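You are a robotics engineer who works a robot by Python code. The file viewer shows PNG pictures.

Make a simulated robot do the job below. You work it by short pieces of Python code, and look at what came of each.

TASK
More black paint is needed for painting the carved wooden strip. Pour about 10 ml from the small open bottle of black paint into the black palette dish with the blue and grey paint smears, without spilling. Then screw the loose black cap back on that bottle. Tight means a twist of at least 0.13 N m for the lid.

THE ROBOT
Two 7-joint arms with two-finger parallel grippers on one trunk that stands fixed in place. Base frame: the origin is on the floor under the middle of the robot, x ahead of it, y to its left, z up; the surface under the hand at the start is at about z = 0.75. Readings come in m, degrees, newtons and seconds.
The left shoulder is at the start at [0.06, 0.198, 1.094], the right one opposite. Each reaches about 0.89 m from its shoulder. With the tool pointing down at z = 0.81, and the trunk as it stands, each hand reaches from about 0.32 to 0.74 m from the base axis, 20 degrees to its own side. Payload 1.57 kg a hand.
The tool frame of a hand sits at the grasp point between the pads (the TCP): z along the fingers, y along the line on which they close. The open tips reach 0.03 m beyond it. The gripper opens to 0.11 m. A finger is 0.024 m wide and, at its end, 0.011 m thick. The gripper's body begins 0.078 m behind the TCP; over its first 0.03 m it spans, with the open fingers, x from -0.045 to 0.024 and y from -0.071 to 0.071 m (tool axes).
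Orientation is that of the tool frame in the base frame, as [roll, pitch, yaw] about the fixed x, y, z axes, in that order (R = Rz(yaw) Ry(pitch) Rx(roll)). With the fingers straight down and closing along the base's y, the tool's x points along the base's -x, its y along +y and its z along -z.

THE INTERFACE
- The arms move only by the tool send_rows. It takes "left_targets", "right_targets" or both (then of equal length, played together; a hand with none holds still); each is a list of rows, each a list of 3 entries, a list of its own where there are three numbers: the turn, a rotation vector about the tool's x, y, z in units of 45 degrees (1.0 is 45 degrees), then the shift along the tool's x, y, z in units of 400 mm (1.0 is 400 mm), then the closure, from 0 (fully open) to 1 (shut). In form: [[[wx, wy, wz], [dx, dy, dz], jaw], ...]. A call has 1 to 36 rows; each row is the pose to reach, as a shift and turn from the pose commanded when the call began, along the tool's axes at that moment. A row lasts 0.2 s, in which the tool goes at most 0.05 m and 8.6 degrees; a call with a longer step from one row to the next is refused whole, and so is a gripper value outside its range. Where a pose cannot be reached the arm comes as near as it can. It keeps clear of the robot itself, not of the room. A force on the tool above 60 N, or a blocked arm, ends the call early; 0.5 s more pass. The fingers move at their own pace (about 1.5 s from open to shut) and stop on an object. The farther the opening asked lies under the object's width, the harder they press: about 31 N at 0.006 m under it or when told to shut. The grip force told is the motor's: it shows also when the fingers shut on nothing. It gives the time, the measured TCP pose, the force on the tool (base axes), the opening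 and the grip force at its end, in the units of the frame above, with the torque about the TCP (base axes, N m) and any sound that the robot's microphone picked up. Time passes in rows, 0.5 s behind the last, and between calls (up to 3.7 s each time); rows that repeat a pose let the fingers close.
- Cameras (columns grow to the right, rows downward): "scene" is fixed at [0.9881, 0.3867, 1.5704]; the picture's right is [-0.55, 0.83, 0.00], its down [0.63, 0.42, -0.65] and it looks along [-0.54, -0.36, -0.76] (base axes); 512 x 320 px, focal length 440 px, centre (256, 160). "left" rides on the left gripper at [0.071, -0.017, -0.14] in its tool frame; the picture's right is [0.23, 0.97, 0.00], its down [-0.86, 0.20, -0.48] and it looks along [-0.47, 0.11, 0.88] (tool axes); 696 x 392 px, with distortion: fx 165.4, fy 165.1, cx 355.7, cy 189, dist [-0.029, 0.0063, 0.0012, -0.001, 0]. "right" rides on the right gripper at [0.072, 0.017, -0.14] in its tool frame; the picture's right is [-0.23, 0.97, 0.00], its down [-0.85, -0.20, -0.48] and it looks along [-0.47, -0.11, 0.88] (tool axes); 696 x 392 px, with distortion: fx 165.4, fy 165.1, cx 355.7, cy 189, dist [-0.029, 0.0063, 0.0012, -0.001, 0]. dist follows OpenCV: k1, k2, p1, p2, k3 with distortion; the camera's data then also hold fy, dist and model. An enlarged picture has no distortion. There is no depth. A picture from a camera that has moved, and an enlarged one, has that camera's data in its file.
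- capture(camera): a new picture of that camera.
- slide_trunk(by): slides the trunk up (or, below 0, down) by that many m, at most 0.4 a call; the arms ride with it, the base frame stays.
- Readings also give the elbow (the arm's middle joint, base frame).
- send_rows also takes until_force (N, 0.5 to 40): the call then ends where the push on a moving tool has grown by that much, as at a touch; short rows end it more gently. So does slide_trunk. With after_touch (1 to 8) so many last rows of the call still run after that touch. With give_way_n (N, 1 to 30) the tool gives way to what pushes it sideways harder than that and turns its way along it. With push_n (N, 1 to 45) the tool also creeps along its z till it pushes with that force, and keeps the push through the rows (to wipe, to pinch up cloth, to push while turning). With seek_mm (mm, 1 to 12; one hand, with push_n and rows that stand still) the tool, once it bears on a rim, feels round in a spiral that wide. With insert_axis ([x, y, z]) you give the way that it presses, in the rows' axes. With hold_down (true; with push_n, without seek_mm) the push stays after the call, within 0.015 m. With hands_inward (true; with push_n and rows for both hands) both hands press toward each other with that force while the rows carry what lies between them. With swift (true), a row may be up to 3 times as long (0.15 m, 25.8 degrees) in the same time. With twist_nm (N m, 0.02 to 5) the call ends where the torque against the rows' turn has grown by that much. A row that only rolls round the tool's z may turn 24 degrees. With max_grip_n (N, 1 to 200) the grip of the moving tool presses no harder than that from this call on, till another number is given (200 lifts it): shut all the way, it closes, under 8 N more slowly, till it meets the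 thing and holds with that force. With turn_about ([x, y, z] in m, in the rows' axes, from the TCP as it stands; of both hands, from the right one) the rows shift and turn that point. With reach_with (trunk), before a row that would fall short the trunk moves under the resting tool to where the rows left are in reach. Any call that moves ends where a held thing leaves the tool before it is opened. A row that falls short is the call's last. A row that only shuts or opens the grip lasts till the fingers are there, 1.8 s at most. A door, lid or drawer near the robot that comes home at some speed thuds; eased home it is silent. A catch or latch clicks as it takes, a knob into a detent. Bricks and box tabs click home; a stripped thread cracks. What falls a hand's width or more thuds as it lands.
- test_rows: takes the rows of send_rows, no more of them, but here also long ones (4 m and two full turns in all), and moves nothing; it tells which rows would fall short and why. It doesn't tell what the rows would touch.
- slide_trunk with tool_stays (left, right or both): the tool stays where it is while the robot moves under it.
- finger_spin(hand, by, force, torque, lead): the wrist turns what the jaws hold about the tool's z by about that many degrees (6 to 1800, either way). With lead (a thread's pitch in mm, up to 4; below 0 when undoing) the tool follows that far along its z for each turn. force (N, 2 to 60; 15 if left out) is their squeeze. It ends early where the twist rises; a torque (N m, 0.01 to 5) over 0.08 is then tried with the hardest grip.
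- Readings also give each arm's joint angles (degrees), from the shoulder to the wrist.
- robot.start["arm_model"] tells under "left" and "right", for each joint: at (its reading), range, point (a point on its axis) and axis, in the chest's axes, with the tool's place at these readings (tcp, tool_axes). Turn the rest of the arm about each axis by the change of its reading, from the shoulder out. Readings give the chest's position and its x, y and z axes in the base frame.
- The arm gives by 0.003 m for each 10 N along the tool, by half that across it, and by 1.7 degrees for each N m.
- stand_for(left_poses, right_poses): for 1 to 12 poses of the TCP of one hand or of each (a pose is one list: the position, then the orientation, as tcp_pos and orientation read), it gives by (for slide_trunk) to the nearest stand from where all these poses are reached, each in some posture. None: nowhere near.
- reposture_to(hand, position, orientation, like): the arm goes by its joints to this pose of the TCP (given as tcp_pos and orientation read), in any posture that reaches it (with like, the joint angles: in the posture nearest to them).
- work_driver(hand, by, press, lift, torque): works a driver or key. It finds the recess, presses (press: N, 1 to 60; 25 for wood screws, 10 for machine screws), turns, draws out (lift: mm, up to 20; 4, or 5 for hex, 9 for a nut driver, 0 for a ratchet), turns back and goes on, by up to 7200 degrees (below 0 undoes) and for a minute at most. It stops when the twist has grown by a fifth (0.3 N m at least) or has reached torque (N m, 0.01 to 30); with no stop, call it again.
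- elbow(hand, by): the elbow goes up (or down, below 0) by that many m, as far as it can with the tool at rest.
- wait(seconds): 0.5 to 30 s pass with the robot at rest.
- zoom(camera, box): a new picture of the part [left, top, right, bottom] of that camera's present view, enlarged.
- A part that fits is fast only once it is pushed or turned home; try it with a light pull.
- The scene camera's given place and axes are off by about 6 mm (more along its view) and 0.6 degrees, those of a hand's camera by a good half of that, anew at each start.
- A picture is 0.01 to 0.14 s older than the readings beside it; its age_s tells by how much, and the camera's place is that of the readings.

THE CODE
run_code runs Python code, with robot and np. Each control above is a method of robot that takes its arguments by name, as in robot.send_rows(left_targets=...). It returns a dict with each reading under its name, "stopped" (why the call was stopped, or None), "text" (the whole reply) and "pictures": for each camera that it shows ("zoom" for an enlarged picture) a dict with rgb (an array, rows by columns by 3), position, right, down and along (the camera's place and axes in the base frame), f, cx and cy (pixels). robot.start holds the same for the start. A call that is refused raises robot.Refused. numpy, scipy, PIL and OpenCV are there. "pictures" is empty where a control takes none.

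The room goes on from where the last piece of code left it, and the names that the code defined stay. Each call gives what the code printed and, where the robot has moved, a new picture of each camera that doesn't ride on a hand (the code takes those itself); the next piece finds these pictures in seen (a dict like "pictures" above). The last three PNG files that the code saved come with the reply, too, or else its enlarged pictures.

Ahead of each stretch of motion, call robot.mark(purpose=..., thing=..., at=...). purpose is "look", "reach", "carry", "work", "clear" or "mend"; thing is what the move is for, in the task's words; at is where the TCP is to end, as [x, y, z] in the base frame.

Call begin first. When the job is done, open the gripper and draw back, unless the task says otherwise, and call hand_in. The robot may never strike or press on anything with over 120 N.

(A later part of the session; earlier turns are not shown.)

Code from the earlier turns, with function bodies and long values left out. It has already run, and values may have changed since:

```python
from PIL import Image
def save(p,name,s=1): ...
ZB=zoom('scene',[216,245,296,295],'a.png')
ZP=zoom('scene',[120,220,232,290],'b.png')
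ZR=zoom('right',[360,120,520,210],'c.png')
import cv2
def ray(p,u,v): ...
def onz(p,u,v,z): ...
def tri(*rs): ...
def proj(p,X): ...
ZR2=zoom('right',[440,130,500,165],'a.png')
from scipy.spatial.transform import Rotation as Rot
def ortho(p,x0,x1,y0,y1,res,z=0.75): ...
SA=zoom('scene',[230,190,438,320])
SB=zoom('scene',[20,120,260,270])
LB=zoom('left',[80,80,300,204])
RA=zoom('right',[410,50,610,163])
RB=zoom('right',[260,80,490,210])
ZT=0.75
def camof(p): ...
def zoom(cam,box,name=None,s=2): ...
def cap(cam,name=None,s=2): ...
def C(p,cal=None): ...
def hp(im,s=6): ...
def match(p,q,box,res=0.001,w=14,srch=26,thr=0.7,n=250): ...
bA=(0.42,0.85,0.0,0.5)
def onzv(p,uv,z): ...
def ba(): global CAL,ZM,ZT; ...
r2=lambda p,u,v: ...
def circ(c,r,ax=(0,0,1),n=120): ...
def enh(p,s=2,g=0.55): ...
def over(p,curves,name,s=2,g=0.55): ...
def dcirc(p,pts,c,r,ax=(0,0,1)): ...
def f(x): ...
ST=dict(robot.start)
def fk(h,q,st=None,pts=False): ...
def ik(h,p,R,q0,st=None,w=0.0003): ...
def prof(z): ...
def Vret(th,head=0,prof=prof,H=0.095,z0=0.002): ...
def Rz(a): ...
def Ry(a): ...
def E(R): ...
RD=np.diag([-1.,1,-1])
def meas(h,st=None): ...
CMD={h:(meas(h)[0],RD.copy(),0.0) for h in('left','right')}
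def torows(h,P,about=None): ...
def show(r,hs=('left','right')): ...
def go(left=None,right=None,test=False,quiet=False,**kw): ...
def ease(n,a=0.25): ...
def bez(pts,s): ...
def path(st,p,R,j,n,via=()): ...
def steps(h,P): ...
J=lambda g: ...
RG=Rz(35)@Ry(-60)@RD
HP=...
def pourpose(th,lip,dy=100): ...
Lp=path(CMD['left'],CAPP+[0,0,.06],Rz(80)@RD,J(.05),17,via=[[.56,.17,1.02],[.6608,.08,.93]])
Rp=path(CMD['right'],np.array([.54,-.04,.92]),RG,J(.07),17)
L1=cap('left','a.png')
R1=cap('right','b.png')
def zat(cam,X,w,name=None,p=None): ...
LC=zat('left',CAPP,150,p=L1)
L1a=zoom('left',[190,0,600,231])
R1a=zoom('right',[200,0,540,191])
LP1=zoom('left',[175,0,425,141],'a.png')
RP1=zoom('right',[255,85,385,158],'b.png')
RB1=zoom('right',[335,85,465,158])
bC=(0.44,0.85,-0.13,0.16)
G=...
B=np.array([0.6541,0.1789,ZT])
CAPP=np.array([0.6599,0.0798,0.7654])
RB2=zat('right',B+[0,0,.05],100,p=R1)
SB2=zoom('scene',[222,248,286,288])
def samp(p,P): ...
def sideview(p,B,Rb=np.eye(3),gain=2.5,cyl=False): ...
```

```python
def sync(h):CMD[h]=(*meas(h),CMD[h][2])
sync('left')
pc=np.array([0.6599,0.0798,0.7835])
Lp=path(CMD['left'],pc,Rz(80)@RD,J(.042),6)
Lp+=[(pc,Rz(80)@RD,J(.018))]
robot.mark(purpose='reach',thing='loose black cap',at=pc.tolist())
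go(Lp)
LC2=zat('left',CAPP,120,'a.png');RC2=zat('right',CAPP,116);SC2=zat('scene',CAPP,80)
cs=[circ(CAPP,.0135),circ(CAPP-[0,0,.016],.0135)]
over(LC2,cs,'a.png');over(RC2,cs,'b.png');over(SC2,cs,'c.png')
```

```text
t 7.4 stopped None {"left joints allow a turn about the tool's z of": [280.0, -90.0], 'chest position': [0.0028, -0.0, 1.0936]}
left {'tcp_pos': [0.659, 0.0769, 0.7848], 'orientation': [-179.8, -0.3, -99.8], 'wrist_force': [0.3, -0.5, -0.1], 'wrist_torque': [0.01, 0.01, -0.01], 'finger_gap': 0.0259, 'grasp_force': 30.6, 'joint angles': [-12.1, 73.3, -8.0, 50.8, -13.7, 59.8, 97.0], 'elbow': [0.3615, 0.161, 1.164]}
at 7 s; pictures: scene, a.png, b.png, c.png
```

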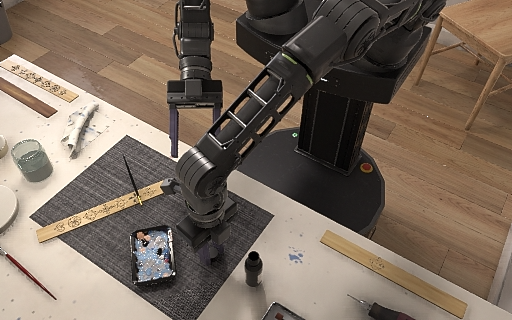

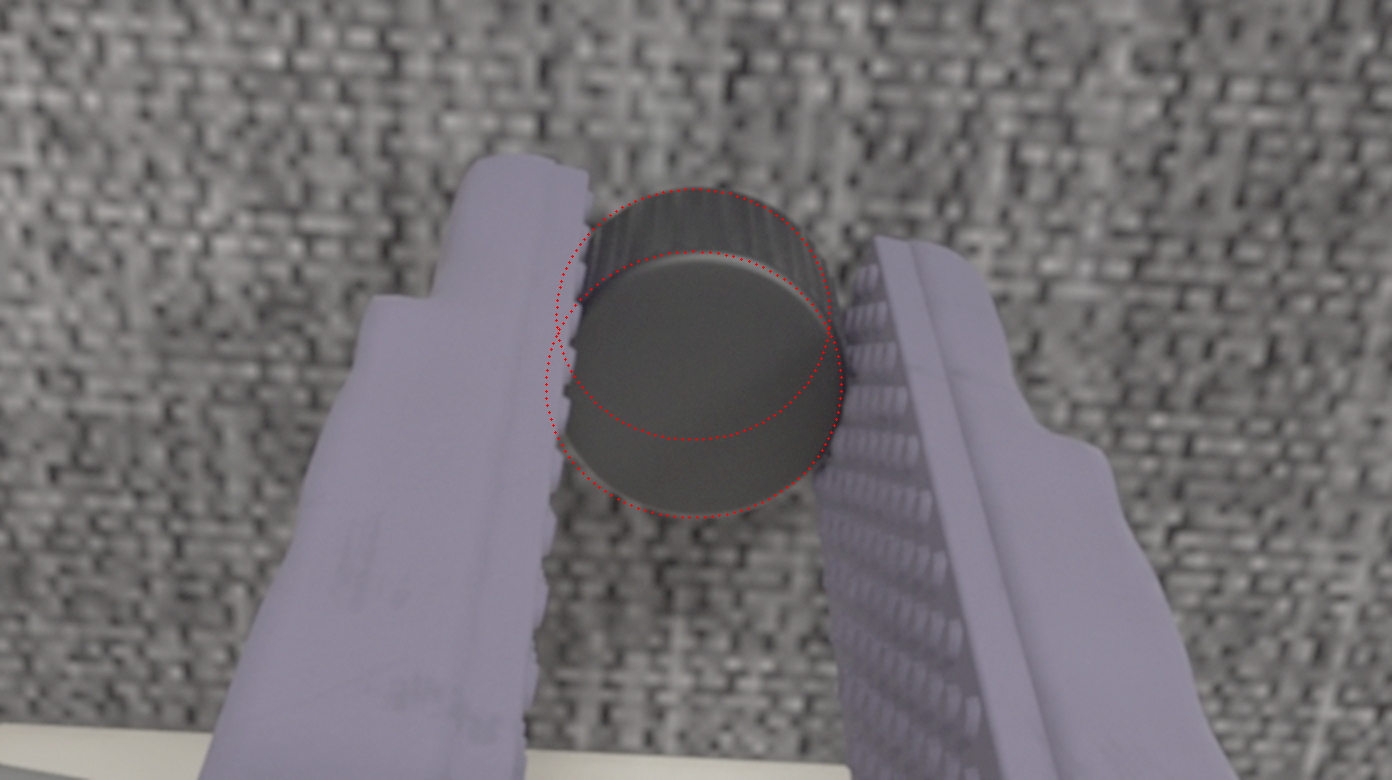

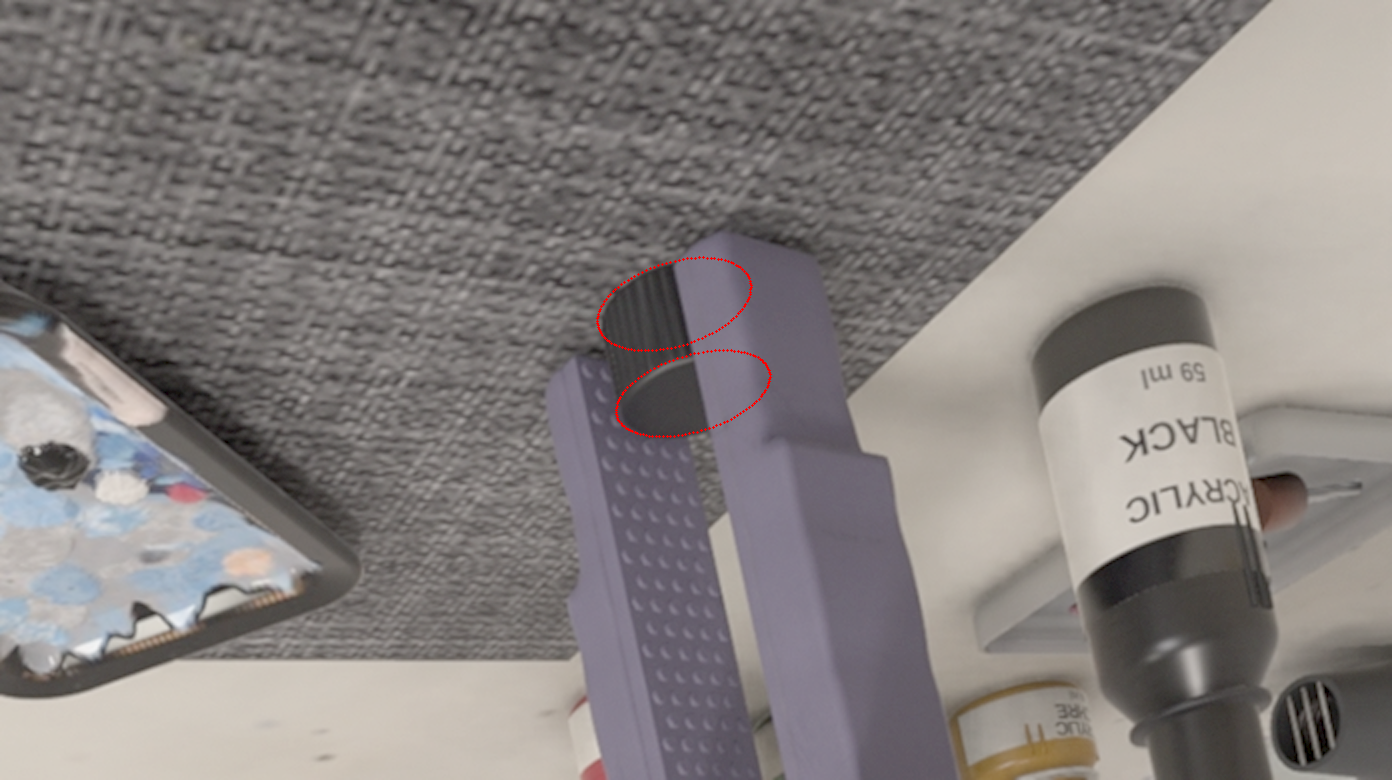

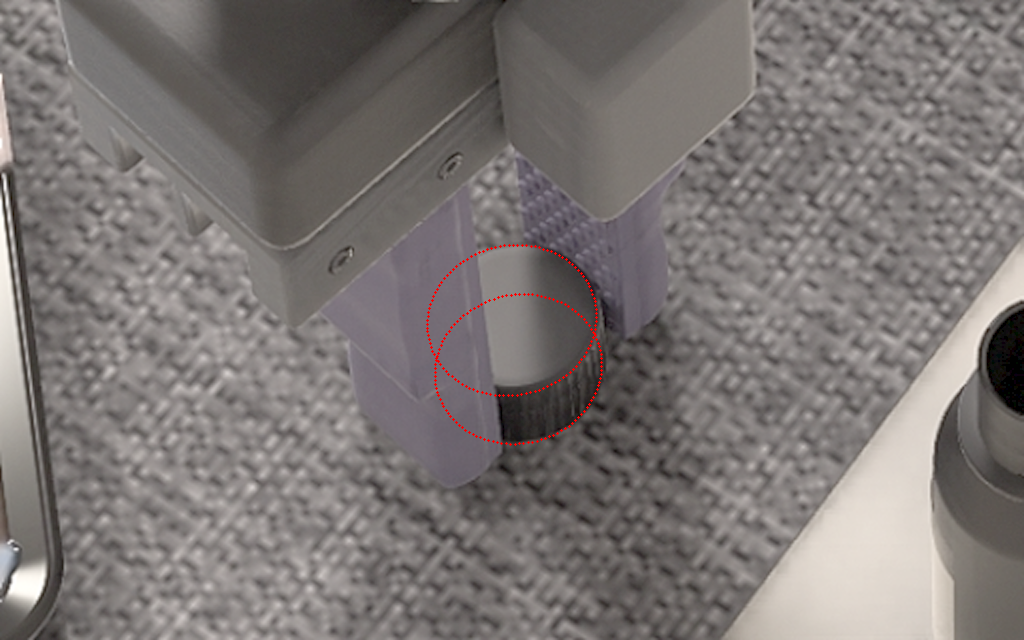

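```python
p,R=meas('left');CAPT=R.T@(CAPP+[-.0003,0,0]-p);CAPR=R.T.copy();print(CAPT)
LH=np.array([.635,.25,.95])
Lp=path(CMD['left'],LH,Rz(140)@RD,J(.018),14,via=[[.66,.078,.92],[.66,.09,.98]])
PG=B+[0,0,0.042]-0.008*RG[:,2];hd=Rz(35)[:,0]
pre=PG-0.055*hd+[0,0,.012]
Rp=[CMD['right']]*6+path(CMD['right'],pre,RG,J(.065),13,via=[pre-0.06*hd+[0,0,.03]])
Lp+=[Lp[-1]]*(len(Rp)-len(Lp))
print(steps('left',Lp),steps('right',Rp))
from scipy.spatial.distance import cdist
print([round(cdist(a[0]+HP@a[1].T,b[0]+HP@b[1].T).min(),3) for a,b in zip(Lp,Rp)])
robot.mark(purpose='reach',thing='small open bottle of black paint',at=PG.tolist())
go(Lp,Rp)
R2=cap('right','a.png');RB3=zat('right',B+[0,0,.05],230,p=R2)
def bott(B,Rb=np.eye(3)):return [circ(B+Rb[:,2]*z,r,Rb[:,2]) for z,r in((.095,.0105),(.0775,.0135),(.066,.017),(.001,.0168))]
over(RB3,bott(B),'b.png');L2=cap('left','c.png')
```

```text
[-0.0031 -0.      0.0194]
(np.float64(0.031511948622933106), np.float64(5.507151313025976)) (np.float64(0.028928068039104683), np.float64(2.7595253943013e-15))
[np.float64(0.038), np.float64(0.037), np.float64(0.053), np.float64(0.064), np.float64(0.079), np.float64(0.096), np.float64(0.11), np.float64(0.11), np.float64(0.107), np.float64(0.11), np.float64(0.116), np.float64(0.123), np.float64(0.126), np.float64(0.123), np.float64(0.12), np.float64(0.12), np.float64(0.12), np.float64(0.118), np.float64(0.118)]
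t 12.1 stopped None {"left joints allow a turn about the tool's z of": [330.0, -60.0], "right joints allow a turn about the tool's z of": [300.0, -140.0], 'chest position': [0.0026, 0.0019, 1.0939]}
left {'tcp_pos': [0.6328, 0.2493, 0.9496], 'orientation': [-179.9, -0.4, -40.0], 'wrist_force': [0.3, -0.3, 0.4], 'wrist_torque': [0.02, -0.02, -0.01], 'finger_gap': 0.0259, 'grasp_force': 30.9, 'joint angles': [-9.9, 46.0, -19.7, 65.7, -6.2, 68.2, 138.2], 'elbow': [0.2994, 0.2359, 1.2834]}
right {'tcp_pos': [0.6032, 0.1429, 0.8065], 'orientation': [179.5, 59.7, -145.6], 'wrist_force': [-0.7, 0.6, -0.7], 'wrist_torque': [0.01, -0.01, 0.0], 'finger_gap': 0.0651, 'grasp_force': 0.0, 'joint angles': [-37.0, 68.0, -16.0, 102.3, -5.0, -39.1, -0.7], 'elbow': [0.303, -0.0658, 1.2309]}
at 12 s; pictures: scene, a.png, b.png, c.png
```

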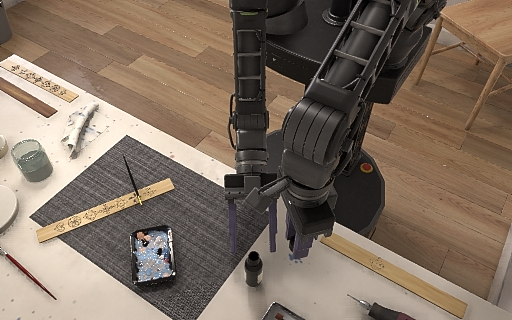

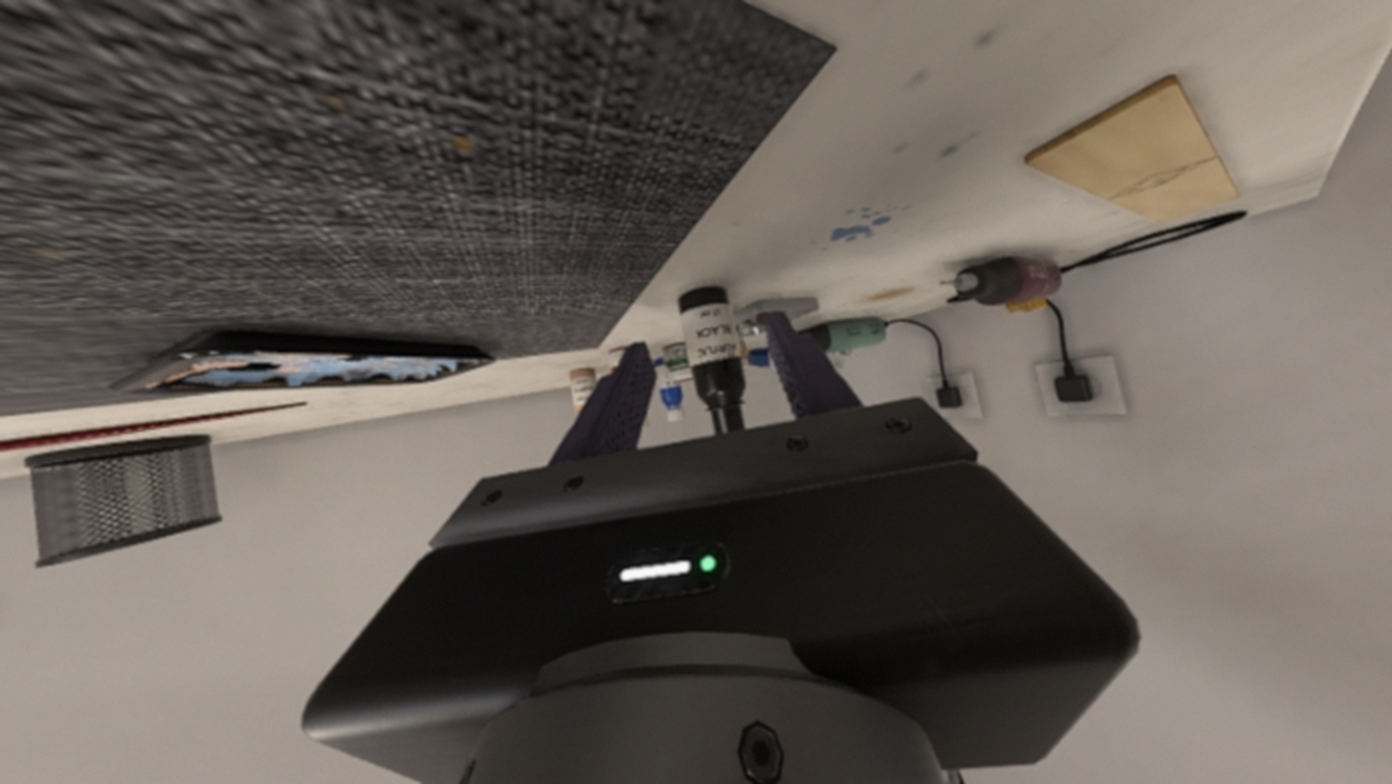

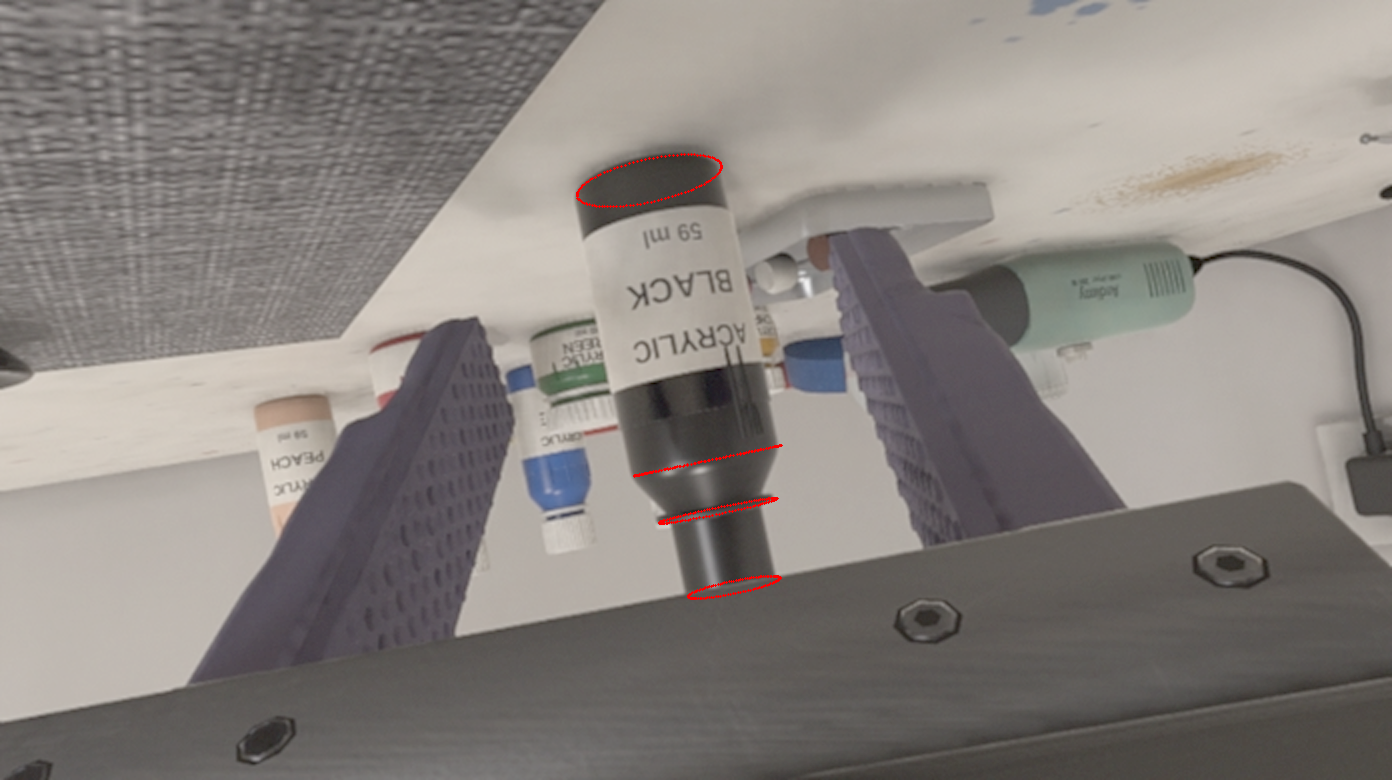

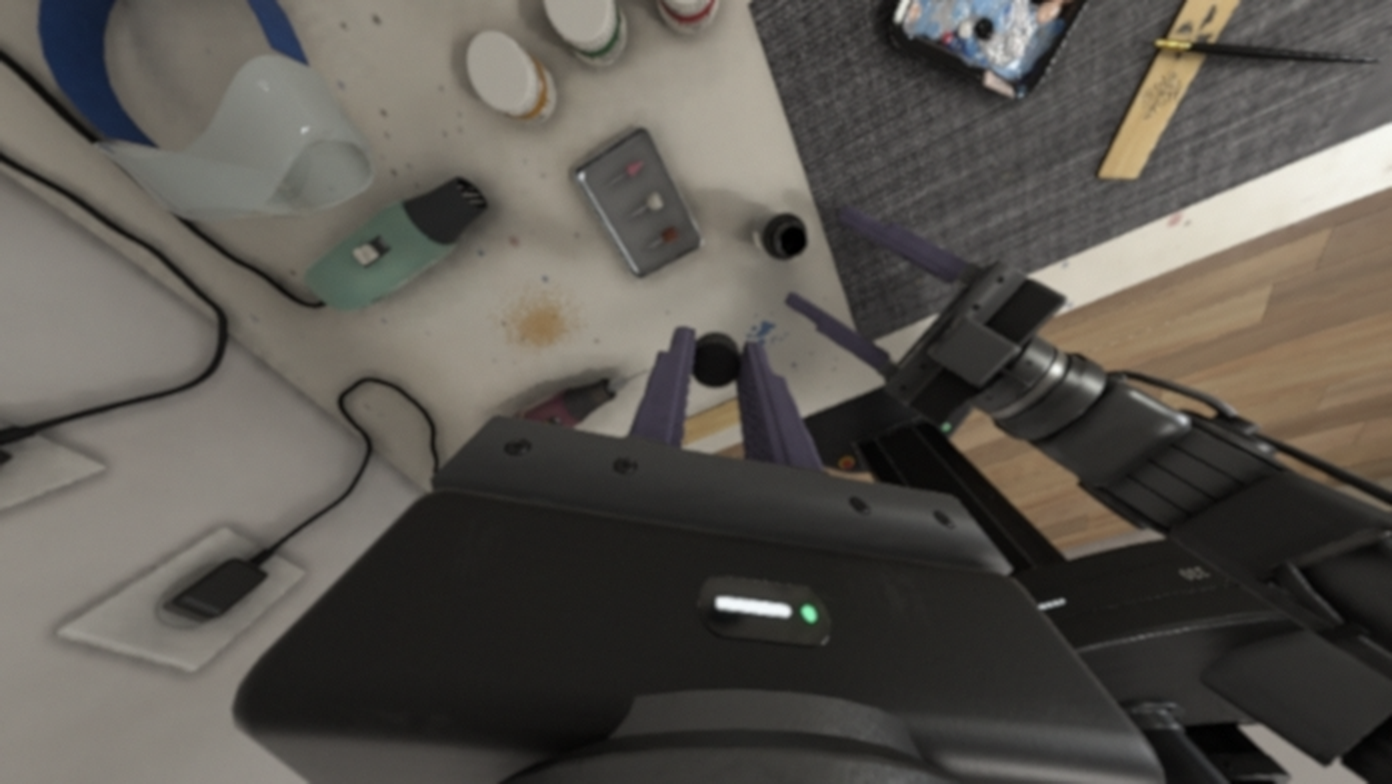

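```python
LM=zat('left',B+[0,0,.09],116,p=L2)
a=np.asarray(LM['rgb']).astype('float32');u,v=proj(C(LM),B+[0,0,.095])[0].astype(int)
c=a[v-70:v+70,u-70:u+70];print(c[50:90,50:90].mean((0,1)),c[50:90,50:90].std())
Image.fromarray(cv2.resize(np.hstack([np.clip(c*3,0,255),np.clip(cv2.GaussianBlur(c,(0,0),1.5)*20,0,255)]).astype('uint8'),None,fx=5,fy=5,interpolation=cv2.INTER_CUBIC)).save('a.png')
zoom('scene',[200,130,360,290],'b.png')
def fakecam(h,p,R):
    p0,R0_=meas(h);q=dict(cap(h));D=R@R0_.T
    q['position']=p+D@(q['position']-p0)
    for k in('right','down','along'):q[k]=D@q[k]
    return q
for y,p in((140,LH),(160,LH),(160,np.array([.655,.2,.96])),(140,np.array([.655,.19,.96]))):
    print(y,p,proj(C(fakecam('left',p,Rz(y)@RD)),[[.729,-.028,.82],[.729,-.02,.755],[.8,0,.76]]).round())
```

```text
[1.2756 0.9937 0.8737] 1.73626
140 [0.635 0.25  0.95 ] [[555. -44.]
 [497.  -1.]
 [478. -67.]]
160 [0.635 0.25  0.95 ] [[561.  58.]
 [512.  68.]
 [517.   9.]]
160 [0.655 0.2   0.96 ] [[510.  82.]
 [476.  86.]
 [474.  35.]]
140 [0.655 0.19  0.96 ] [[487.  21.]
 [453.  42.]
 [430.  -8.]]
at 12 s; pictures: a.png, b.png
```

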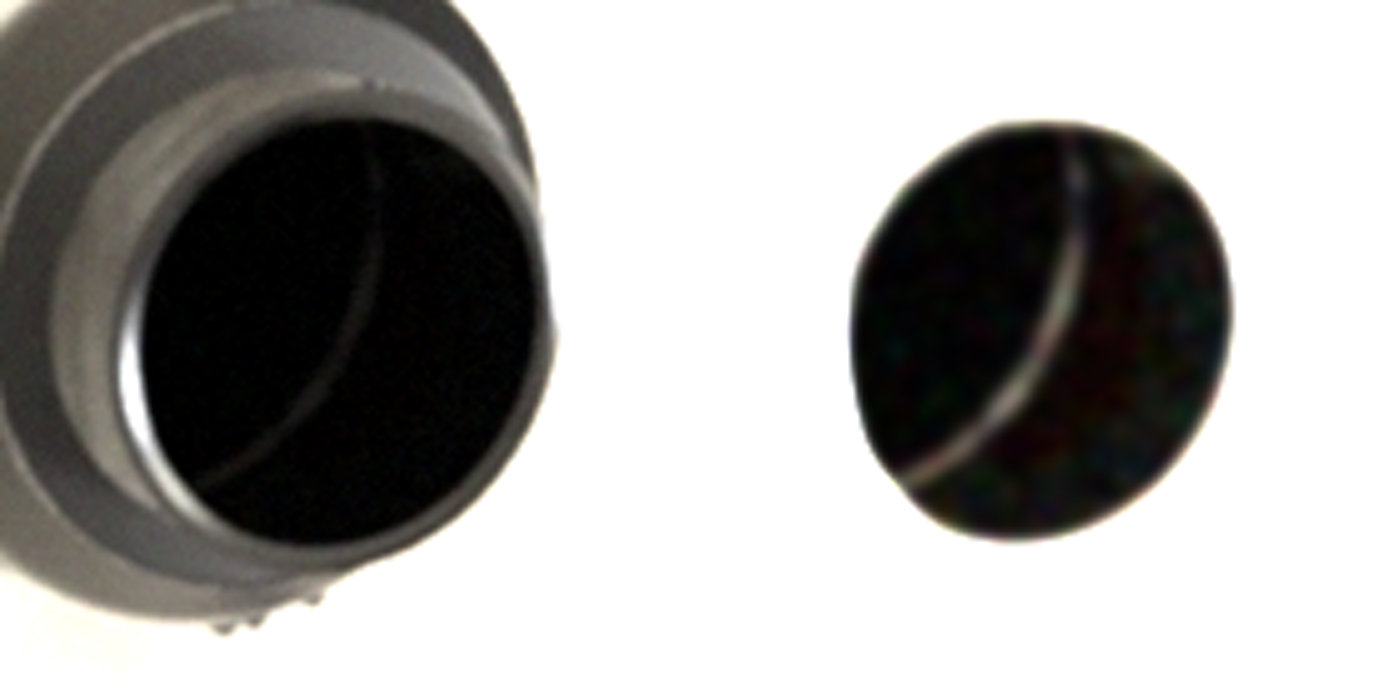

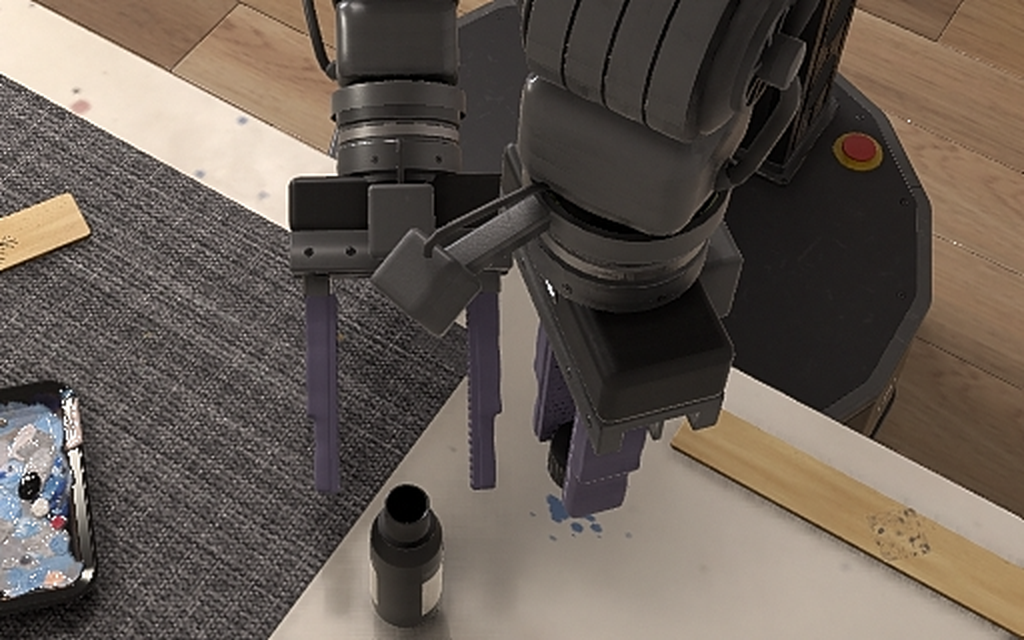

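```python
pts=np.array([(370,140),(377,205),(366,290),(340,355),(305,410),(260,447),(215,473)])/5+[u-70,v-70]
rim=np.array([(127,340),(350,102),(545,310),(315,558),(190,180),(480,470),(185,505),(490,160)])/5+[u-70,v-70]
def fitc(X):
    A=np.c_[2*X[:,:2],np.ones(len(X))];s=np.linalg.lstsq(A,(X[:,:2]**2).sum(1),rcond=None)[0];return s[:2],np.sqrt(s[2]+s[:2]@s[:2])
cm,rm=fitc(onzv(C(LM),rim,ZT+.095));print(cm,rm)
for z in(.08,.078,.076,.074,.07,.06,.055,.05,.045,.04):
    X=onzv(C(LM),pts,ZT+z);print(z,(np.linalg.norm(X[:,:2]-cm,axis=1)*1000).round(1))
```

```text
[0.6553 0.1794] 0.009782269895453204
0.08 [8.5 6.6 4.8 4.5 5.5 6.7 8.1]
0.078 [8.6 6.9 5.3 5.  5.8 6.9 8.2]
0.076 [8.8 7.2 5.7 5.5 6.3 7.2 8.4]
0.074 [9.  7.5 6.2 6.  6.7 7.5 8.6]
0.07 [9.4 8.1 7.1 7.  7.5 8.1 9. ]
0.06 [10.8 10.   9.5  9.4  9.8 10.  10.5]
0.055 [11.6 11.  10.7 10.7 11.  11.  11.3]
0.05 [12.4 12.1 11.9 11.9 12.1 12.1 12.2]
0.045 [13.4 13.2 13.1 13.1 13.3 13.1 13.1]
0.04 [14.3 14.3 14.3 14.4 14.5 14.2 14.1]
at 12 s; pictures: none, as the robot has not moved
```

```python
def mouthmap(cam,M,Rb=np.eye(3),n=12,w=100,half=.014,res=.00004):
    p0=cap(cam);g=np.arange(-half,half,res);U,V=np.meshgrid(g,g)
    P=M+U[...,None]*Rb[:,0]+V[...,None]*Rb[:,1];acc=0
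    for i in range(n):
        p=zat(cam,M,w+i,p=p0);acc=acc+samp(p,P).astype('float32')
    return acc/n,g,C(p)['position']
M0=B+[0,0,.095]
mm,g,cp=mouthmap('left',M0)
Image.fromarray(np.hstack([np.clip(mm*3,0,255),np.clip(mm*25,0,255)]).astype('uint8')).save('a.png')
MM0=(mm,g,cp,M0)
```

```text
at 12 s; pictures: a.png
```

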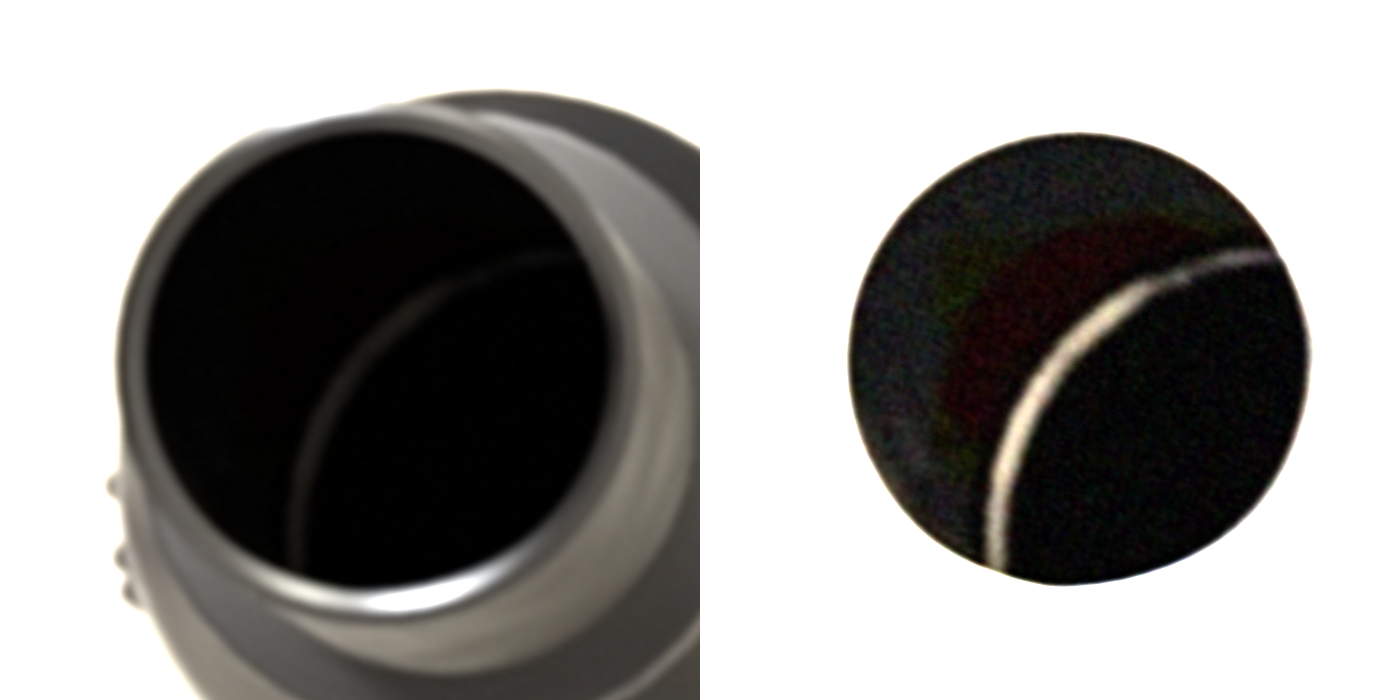

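```python
from scipy.ndimage import map_coordinates,gaussian_filter
def rimfit(mm,g,c0=(378,360),thr=18):
    I=mm.mean(2);res=g[1]-g[0];P=[]
    for a in np.radians(np.arange(0,360,5)):
        r=np.arange(200,280,.5);val=map_coordinates(I,[c0[1]+r*np.sin(a),c0[0]+r*np.cos(a)],order=1)
        i0=np.argmax(val>thr);pk=val[i0:i0+36].max();i=np.argmax(val>pk/2);P.append([c0[0]+r[i]*np.cos(a),c0[1]+r[i]*np.sin(a)])
    return fitc(np.array(P)*res+g[0])
def arcpts(mm,g,c0,r0,angs,dr=30):
    I=gaussian_filter(mm.mean(2),3);res=g[1]-g[0];P=[]
    for a in np.radians(angs):
        r=np.arange(r0-dr,r0+dr,.5);val=map_coordinates(I,[c0[1]+r*np.sin(a),c0[0]+r*np.cos(a)],order=1);i=val.argmax()
        P.append([c0[0]+r[i]*np.cos(a),c0[1]+r[i]*np.sin(a)])
    return np.array(P)*res+g[0]
cm,rm=rimfit(mm,g);print(cm,rm)
c0,r0=fitc(np.array([(296,540),(305,455),(350,365),(410,308),(480,272),(555,256.)]));print(c0,r0)
A=arcpts(mm,g,c0,r0,np.arange(187,254,2),20);ca,ra=fitc(A);print(ca,ra,np.std(np.linalg.norm(A-ca,axis=1)))
def levels(A,cm,cp,M0,zs):
    c=cp-M0-np.r_[cm,0]
    for z in zs:
        X=c[:2]+(A-cm-c[:2])*(c[2]+.095-z)/c[2];rr=np.linalg.norm(X,axis=1);print(round(z,4),rr.mean().round(5),rr.std().round(5))
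    return c
print(levels(A,cm,cp,M0,np.arange(.028,.05,.002)))
```

```text
[0.0011 0.0003] 0.009374597596569658
[569.0627 530.1122] 273.80243672407545
[0.0089 0.0074] 0.011009395788811086 2.8143273859174702e-05
0.028 0.01697 0.00014
0.03 0.01649 0.00013
0.032 0.01602 0.00012
0.034 0.01554 0.00011
0.036 0.01506 0.0001
0.038 0.01459 9e-05
0.04 0.01411 9e-05
0.042 0.01364 8e-05
0.044 0.01317 9e-05
0.046 0.01269 0.0001
0.048 0.01223 0.00011
[0.0443 0.0389 0.2404]
at 12 s; pictures: none, as the robot has not moved
```

```python
pm,Rm=meas('right');print(pm-CMD['right'][0])
sync('right')
Bg=B+[.0008,-.0002,0]
PG=Bg+[0,0,0.042]-0.008*RG[:,2]
Rp=path(CMD['right'],PG,RG,J(.05),7)+[(PG,RG,J(.02))]
robot.mark(purpose='reach',thing='small open bottle of black paint',at=PG.tolist())
go(right=Rp,max_grip_n=28);print(PG)
R3=cap('right');RB4=zat('right',B+[0,0,.04],230,p=R3);over(RB4,bott(Bg),'a.png')
SB4=zat('scene',B+[0,0,.05],90);over(SB4,bott(Bg),'b.png')
LB4=zat('left',B+[0,0,.07],116);over(LB4,bott(Bg),'c.png')
```

```text
[-0.0002 -0.0005 -0.0004]
t 14.3 stopped None {"right joints allow a turn about the tool's z of": [300.0, -160.0], 'chest position': [0.0027, 0.002, 1.0938]}
right {'tcp_pos': [0.648, 0.1754, 0.795], 'orientation': [-179.2, 60.3, -144.1], 'wrist_force': [-0.5, 0.8, -0.5], 'wrist_torque': [0.0, 0.0, -0.01], 'finger_gap': 0.0327, 'grasp_force': 31.0, 'joint angles': [-35.2, 75.3, -15.1, 87.3, -5.5, -32.2, -0.6], 'elbow': [0.3141, -0.0559, 1.1915]}
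[0.6492 0.1747 0.7949]
at 14 s; pictures: scene, a.png, b.png, c.png
```

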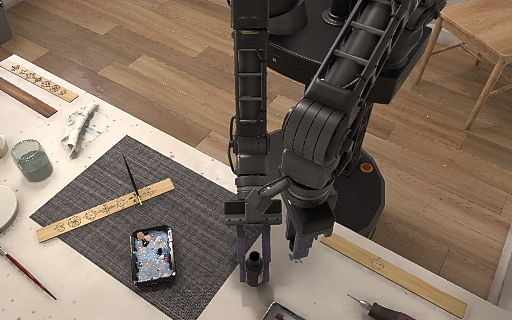

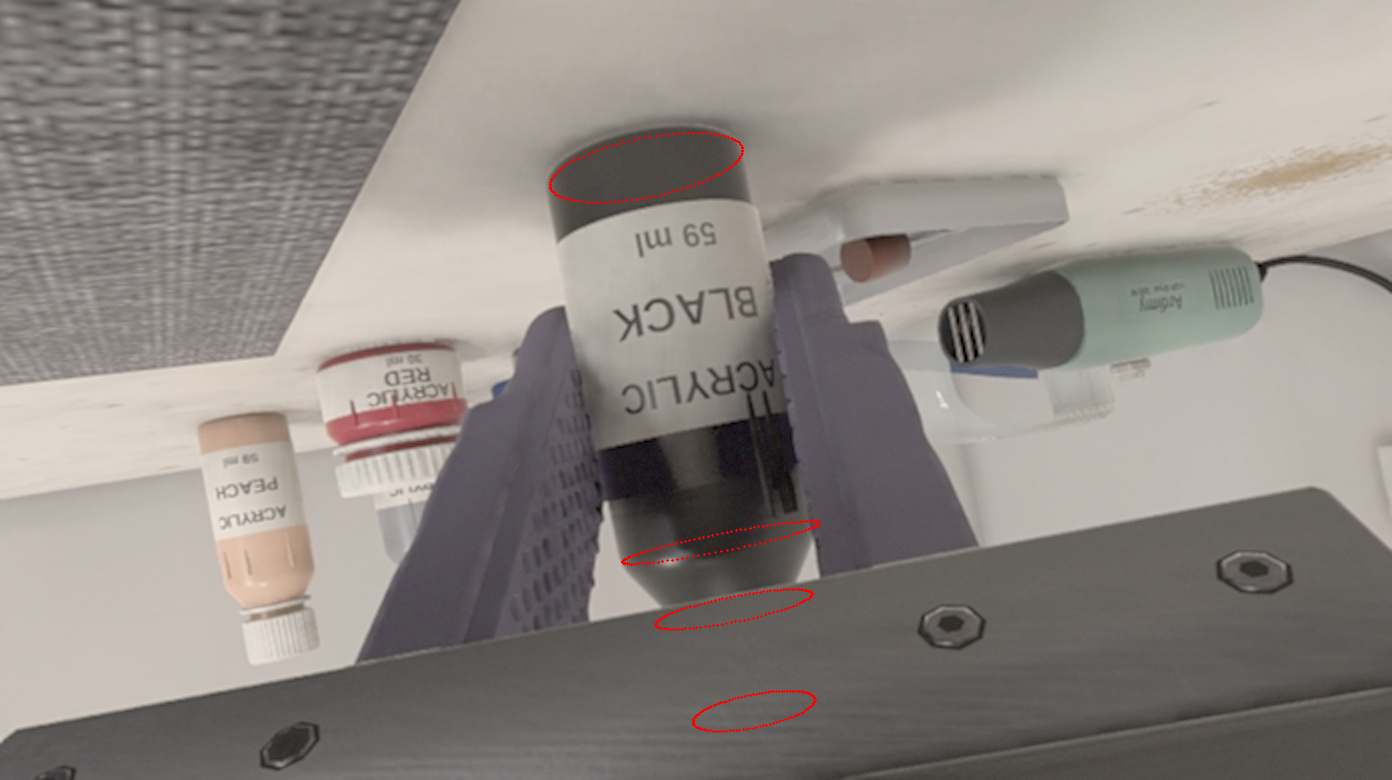

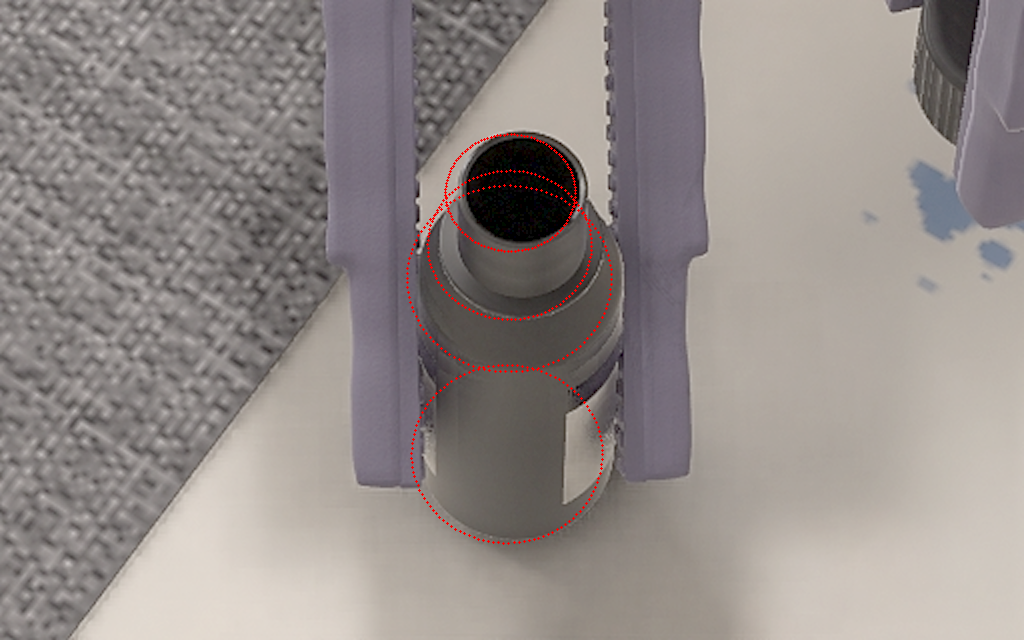

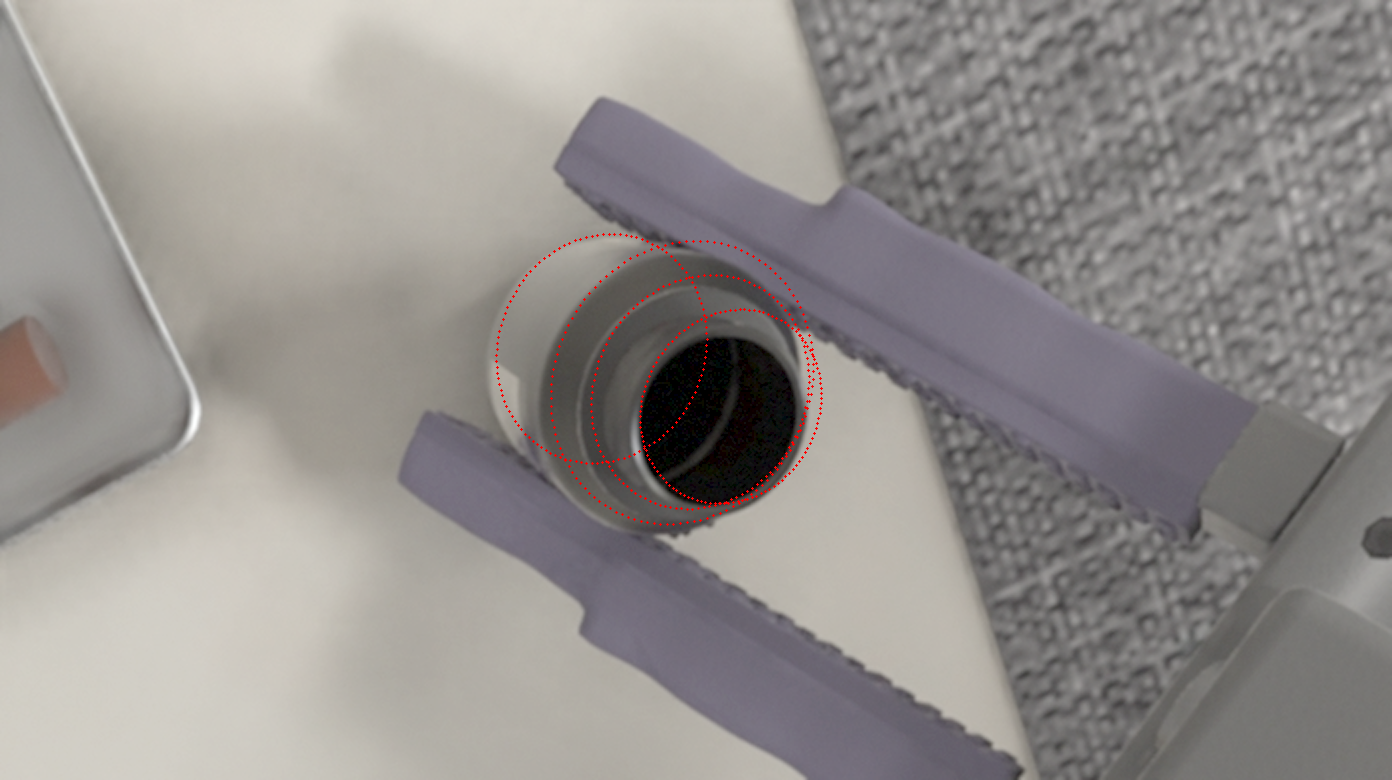

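```python
mm,g,cp=mouthmap('left',M0,n=8);MM1=(mm,g,cp,M0)
cm,rm=rimfit(mm,g,(345,385));print(cm,rm)
A=arcpts(mm,g,c0+[-25,18],r0,np.arange(187,254,2),25);print(fitc(A));print(levels(A,cm,cp,M0,[.032,.036,.04]))
Image.fromarray(np.hstack([np.clip(mm*3,0,255),np.clip(mm*25,0,255)]).astype('uint8')).save('a.png')
PGm,RGm=meas('right');MT=RGm.T@(M0+np.r_[cm,0]-PGm);AXT=RGm.T@[0,0,1.];print(MT,AXT);AXT[1]*=0.3
K=np.array([onz(C(ZP),uv[0]/2,uv[1]/2,0.762) for uv in [(80,118),(465,30),(527,535),(120,622)]]);print(K,K.mean(0))
PAL=np.r_[K.mean(0)[:2],ZT]
RU=Rot.align_vectors([[0,0,1.]],[RG@AXT])[0].as_matrix()@RG
DY=100;dv=Rz(DY)[:,0]
LIPT=MT+RU.T@dv*0.0100
def pp(th,lip):
    R=Rot.from_rotvec(np.cross([0,0,1],dv)*np.radians(th)).as_matrix()@RU
    return (lip-R@LIPT,R,J(.02))
BP=np.vstack([circ(MT-AXT*(.095-z),.0172,AXT,24) for z in(0,.066)])
def clear(s):return round((s[0]+HP@s[1].T)[:,2].min()-ZT,3),round((s[0]+BP@s[1].T)[:,2].min()-ZT,3)
def lipat(th):return PAL-0.006*dv+[0,0,np.interp(th,[50,60,70,75,80,90,100],[.094,.080,.066,.06,.054,.048,.046])]
def tilt():
    p,R=meas('right');return round(np.degrees(np.arccos((R@AXT)[2]/np.linalg.norm(AXT))),2),(p+R@LIPT-PAL).round(4)
sync('right')
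l0=PGm+RGm@LIPT;l1=lipat(62)
Rp=[pp(62*s**2.5,bez([l0,l0+[0,0,.07],np.r_[l1[:2],l0[2]+.05],l1],s)) for s in ease(22)]
for s in Rp:print(s[0],clear(s))
Lp=[CMD['left']]*7+path(CMD['left'],np.array([.632,.227,.95]),Rz(160)@RD,J(.018),15)
print(steps('right',Rp));go(Lp,Rp,test=True)
T=Rp+[pp(t,lipat(t)) for t in range(65,101,5)];print([clear(s) for s in T[-8:]]);go(right=T,test=True)
```

```text
[0.0003 0.0017] 0.009363750522680772
(array([0.0082, 0.0083]), np.float64(0.01097983219521856))
0.032 0.01608 0.0001
0.036 0.01512 7e-05
0.04 0.01417 5e-05
[0.0451 0.0377 0.2404]
[-0.0465  0.0003 -0.0171] [-0.8686 -0.0069 -0.4954]
[[ 0.7177 -0.097   0.762 ]
 [ 0.6498 -0.0383  0.762 ]
 [ 0.7407  0.0565  0.762 ]
 [ 0.8036 -0.0027  0.762 ]] [ 0.7279 -0.0204  0.762 ]
[0.6478 0.1756 0.7957] (np.float64(0.019), np.float64(0.001))
[0.6479 0.1754 0.799 ] (np.float64(0.023), np.float64(0.004))
[0.6484 0.174  0.8049] (np.float64(0.029), np.float64(0.01))
[0.6498 0.1699 0.8126] (np.float64(0.036), np.float64(0.018))
[0.6526 0.1619 0.8207] (np.float64(0.044), np.float64(0.026))
[0.6566 0.1502 0.8277] (np.float64(0.052), np.float64(0.032))
[0.6616 0.1356 0.8332] (np.float64(0.058), np.float64(0.037))
[0.6674 0.1186 0.8372] (np.float64(0.061), np.float64(0.041))
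[0.6738 0.0996 0.8398] (np.float64(0.062), np.float64(0.043))
[0.6806 0.0793 0.8411] (np.float64(0.062), np.float64(0.044))
[0.6877 0.0581 0.8412] (np.float64(0.061), np.float64(0.043))
[0.6948 0.0365 0.8404] (np.float64(0.058), np.float64(0.042))
[0.7018 0.0151 0.8386] (np.float64(0.054), np.float64(0.039))
[ 0.7085 -0.0055  0.836 ] (np.float64(0.05), np.float64(0.037))
[ 0.7147 -0.0248  0.8329] (np.float64(0.045), np.float64(0.034))
[ 0.7201 -0.0421  0.8293] (np.float64(0.039), np.float64(0.031))
[ 0.7246 -0.0566  0.8255] (np.float64(0.034), np.float64(0.028))
[ 0.7278 -0.0671  0.8218] (np.float64(0.029), np.float64(0.027))
[ 0.7296 -0.0731  0.8187] (np.float64(0.026), np.float64(0.026))
[ 0.7302 -0.0756  0.8166] (np.float64(0.024), np.float64(0.026))
[ 0.7304 -0.0763  0.8156] (np.float64(0.023), np.float64(0.026))
[ 0.7304 -0.0765  0.8153] (np.float64(0.023), np.float64(0.026))
(np.float64(0.022747908365005294), np.float64(6.959994420663753))
every row is in reach
[(np.float64(0.022), np.float64(0.026)), (np.float64(0.02), np.float64(0.027)), (np.float64(0.02), np.float64(0.029)), (np.float64(0.018), np.float64(0.031)), (np.float64(0.02), np.float64(0.036)), (np.float64(0.016), np.float64(0.041)), (np.float64(0.014), np.float64(0.042)), (np.float64(0.012), np.float64(0.044))]
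every row is in reach
at 14 s; pictures: scene, a.png
```

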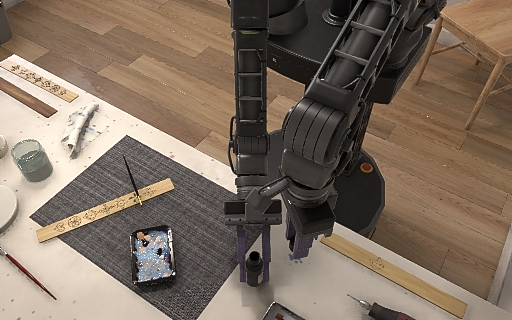

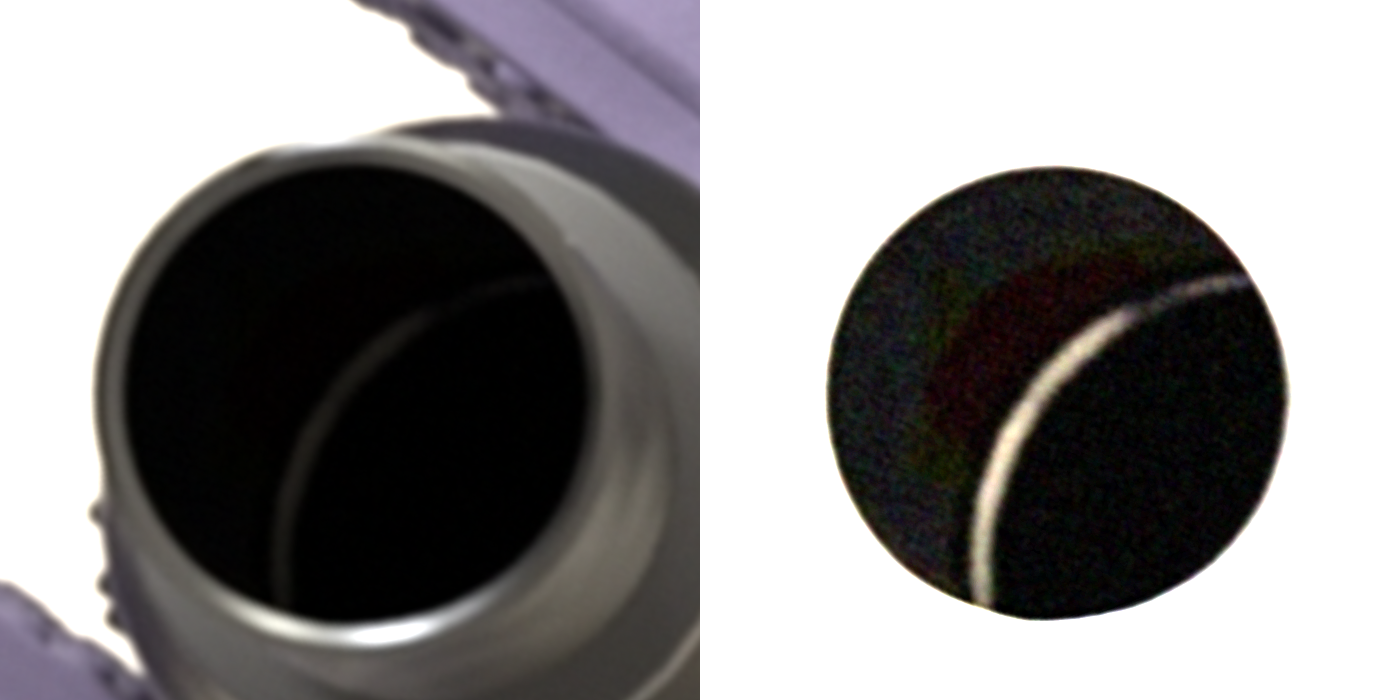

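```python
l1=lipat(55)
Rp=[pp(55*s**2.5,bez([l0,l0+[0,0,.07],np.r_[l1[:2],l0[2]+.05],l1],s)) for s in ease(22)]
robot.mark(purpose='carry',thing='small open bottle of black paint',at=Rp[-1][0].tolist())
go(Lp,Rp);print(tilt())
VIEW=[]
def look(g=0.7):
    p,R=meas('right');lip=p+R@LIPT;mid=(lip+PAL)/2
    s=zat('scene',mid,130);r=zat('right',mid,260);l=zat('left',mid,130)
    for x,n in((s,'a.png'),(r,'b.png'),(l,'c.png')):Image.fromarray(enh(x,2,g)).save(n)
    VIEW.append(dict(t=ST['t'],tilt=tilt(),s=s,r=r,l=l))
look()
```

```text
t 19.2 stopped None {"left joints allow a turn about the tool's z of": [350.0, -30.0], "right joints allow a turn about the tool's z of": [360.0, -240.0], 'chest position': [0.0028, 0.0017, 1.0938]}
left {'tcp_pos': [0.63, 0.226, 0.9494], 'orientation': [179.9, -0.2, -20.1], 'wrist_force': [-0.4, -0.3, 0.2], 'wrist_torque': [0.05, 0.01, -0.01], 'finger_gap': 0.0259, 'grasp_force': 30.4, 'joint angles': [-14.4, 46.7, -23.8, 67.0, -3.0, 67.6, 158.7], 'elbow': [0.3026, 0.214, 1.2868]}
right {'tcp_pos': [0.7313, -0.0756, 0.8193], 'orientation': [-128.3, 18.8, -108.3], 'wrist_force': [0.4, -0.6, -0.3], 'wrist_torque': [-0.02, -0.01, -0.01], 'finger_gap': 0.0326, 'grasp_force': 31.3, 'joint angles': [-48.3, 82.1, -53.6, 89.1, -0.4, -14.9, -20.0], 'elbow': [0.2865, -0.0076, 1.1827]}
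(np.float64(55.1), array([ 0.0022, -0.0067,  0.087 ]))
at 20 s; pictures: scene, a.png, b.png, c.png
```

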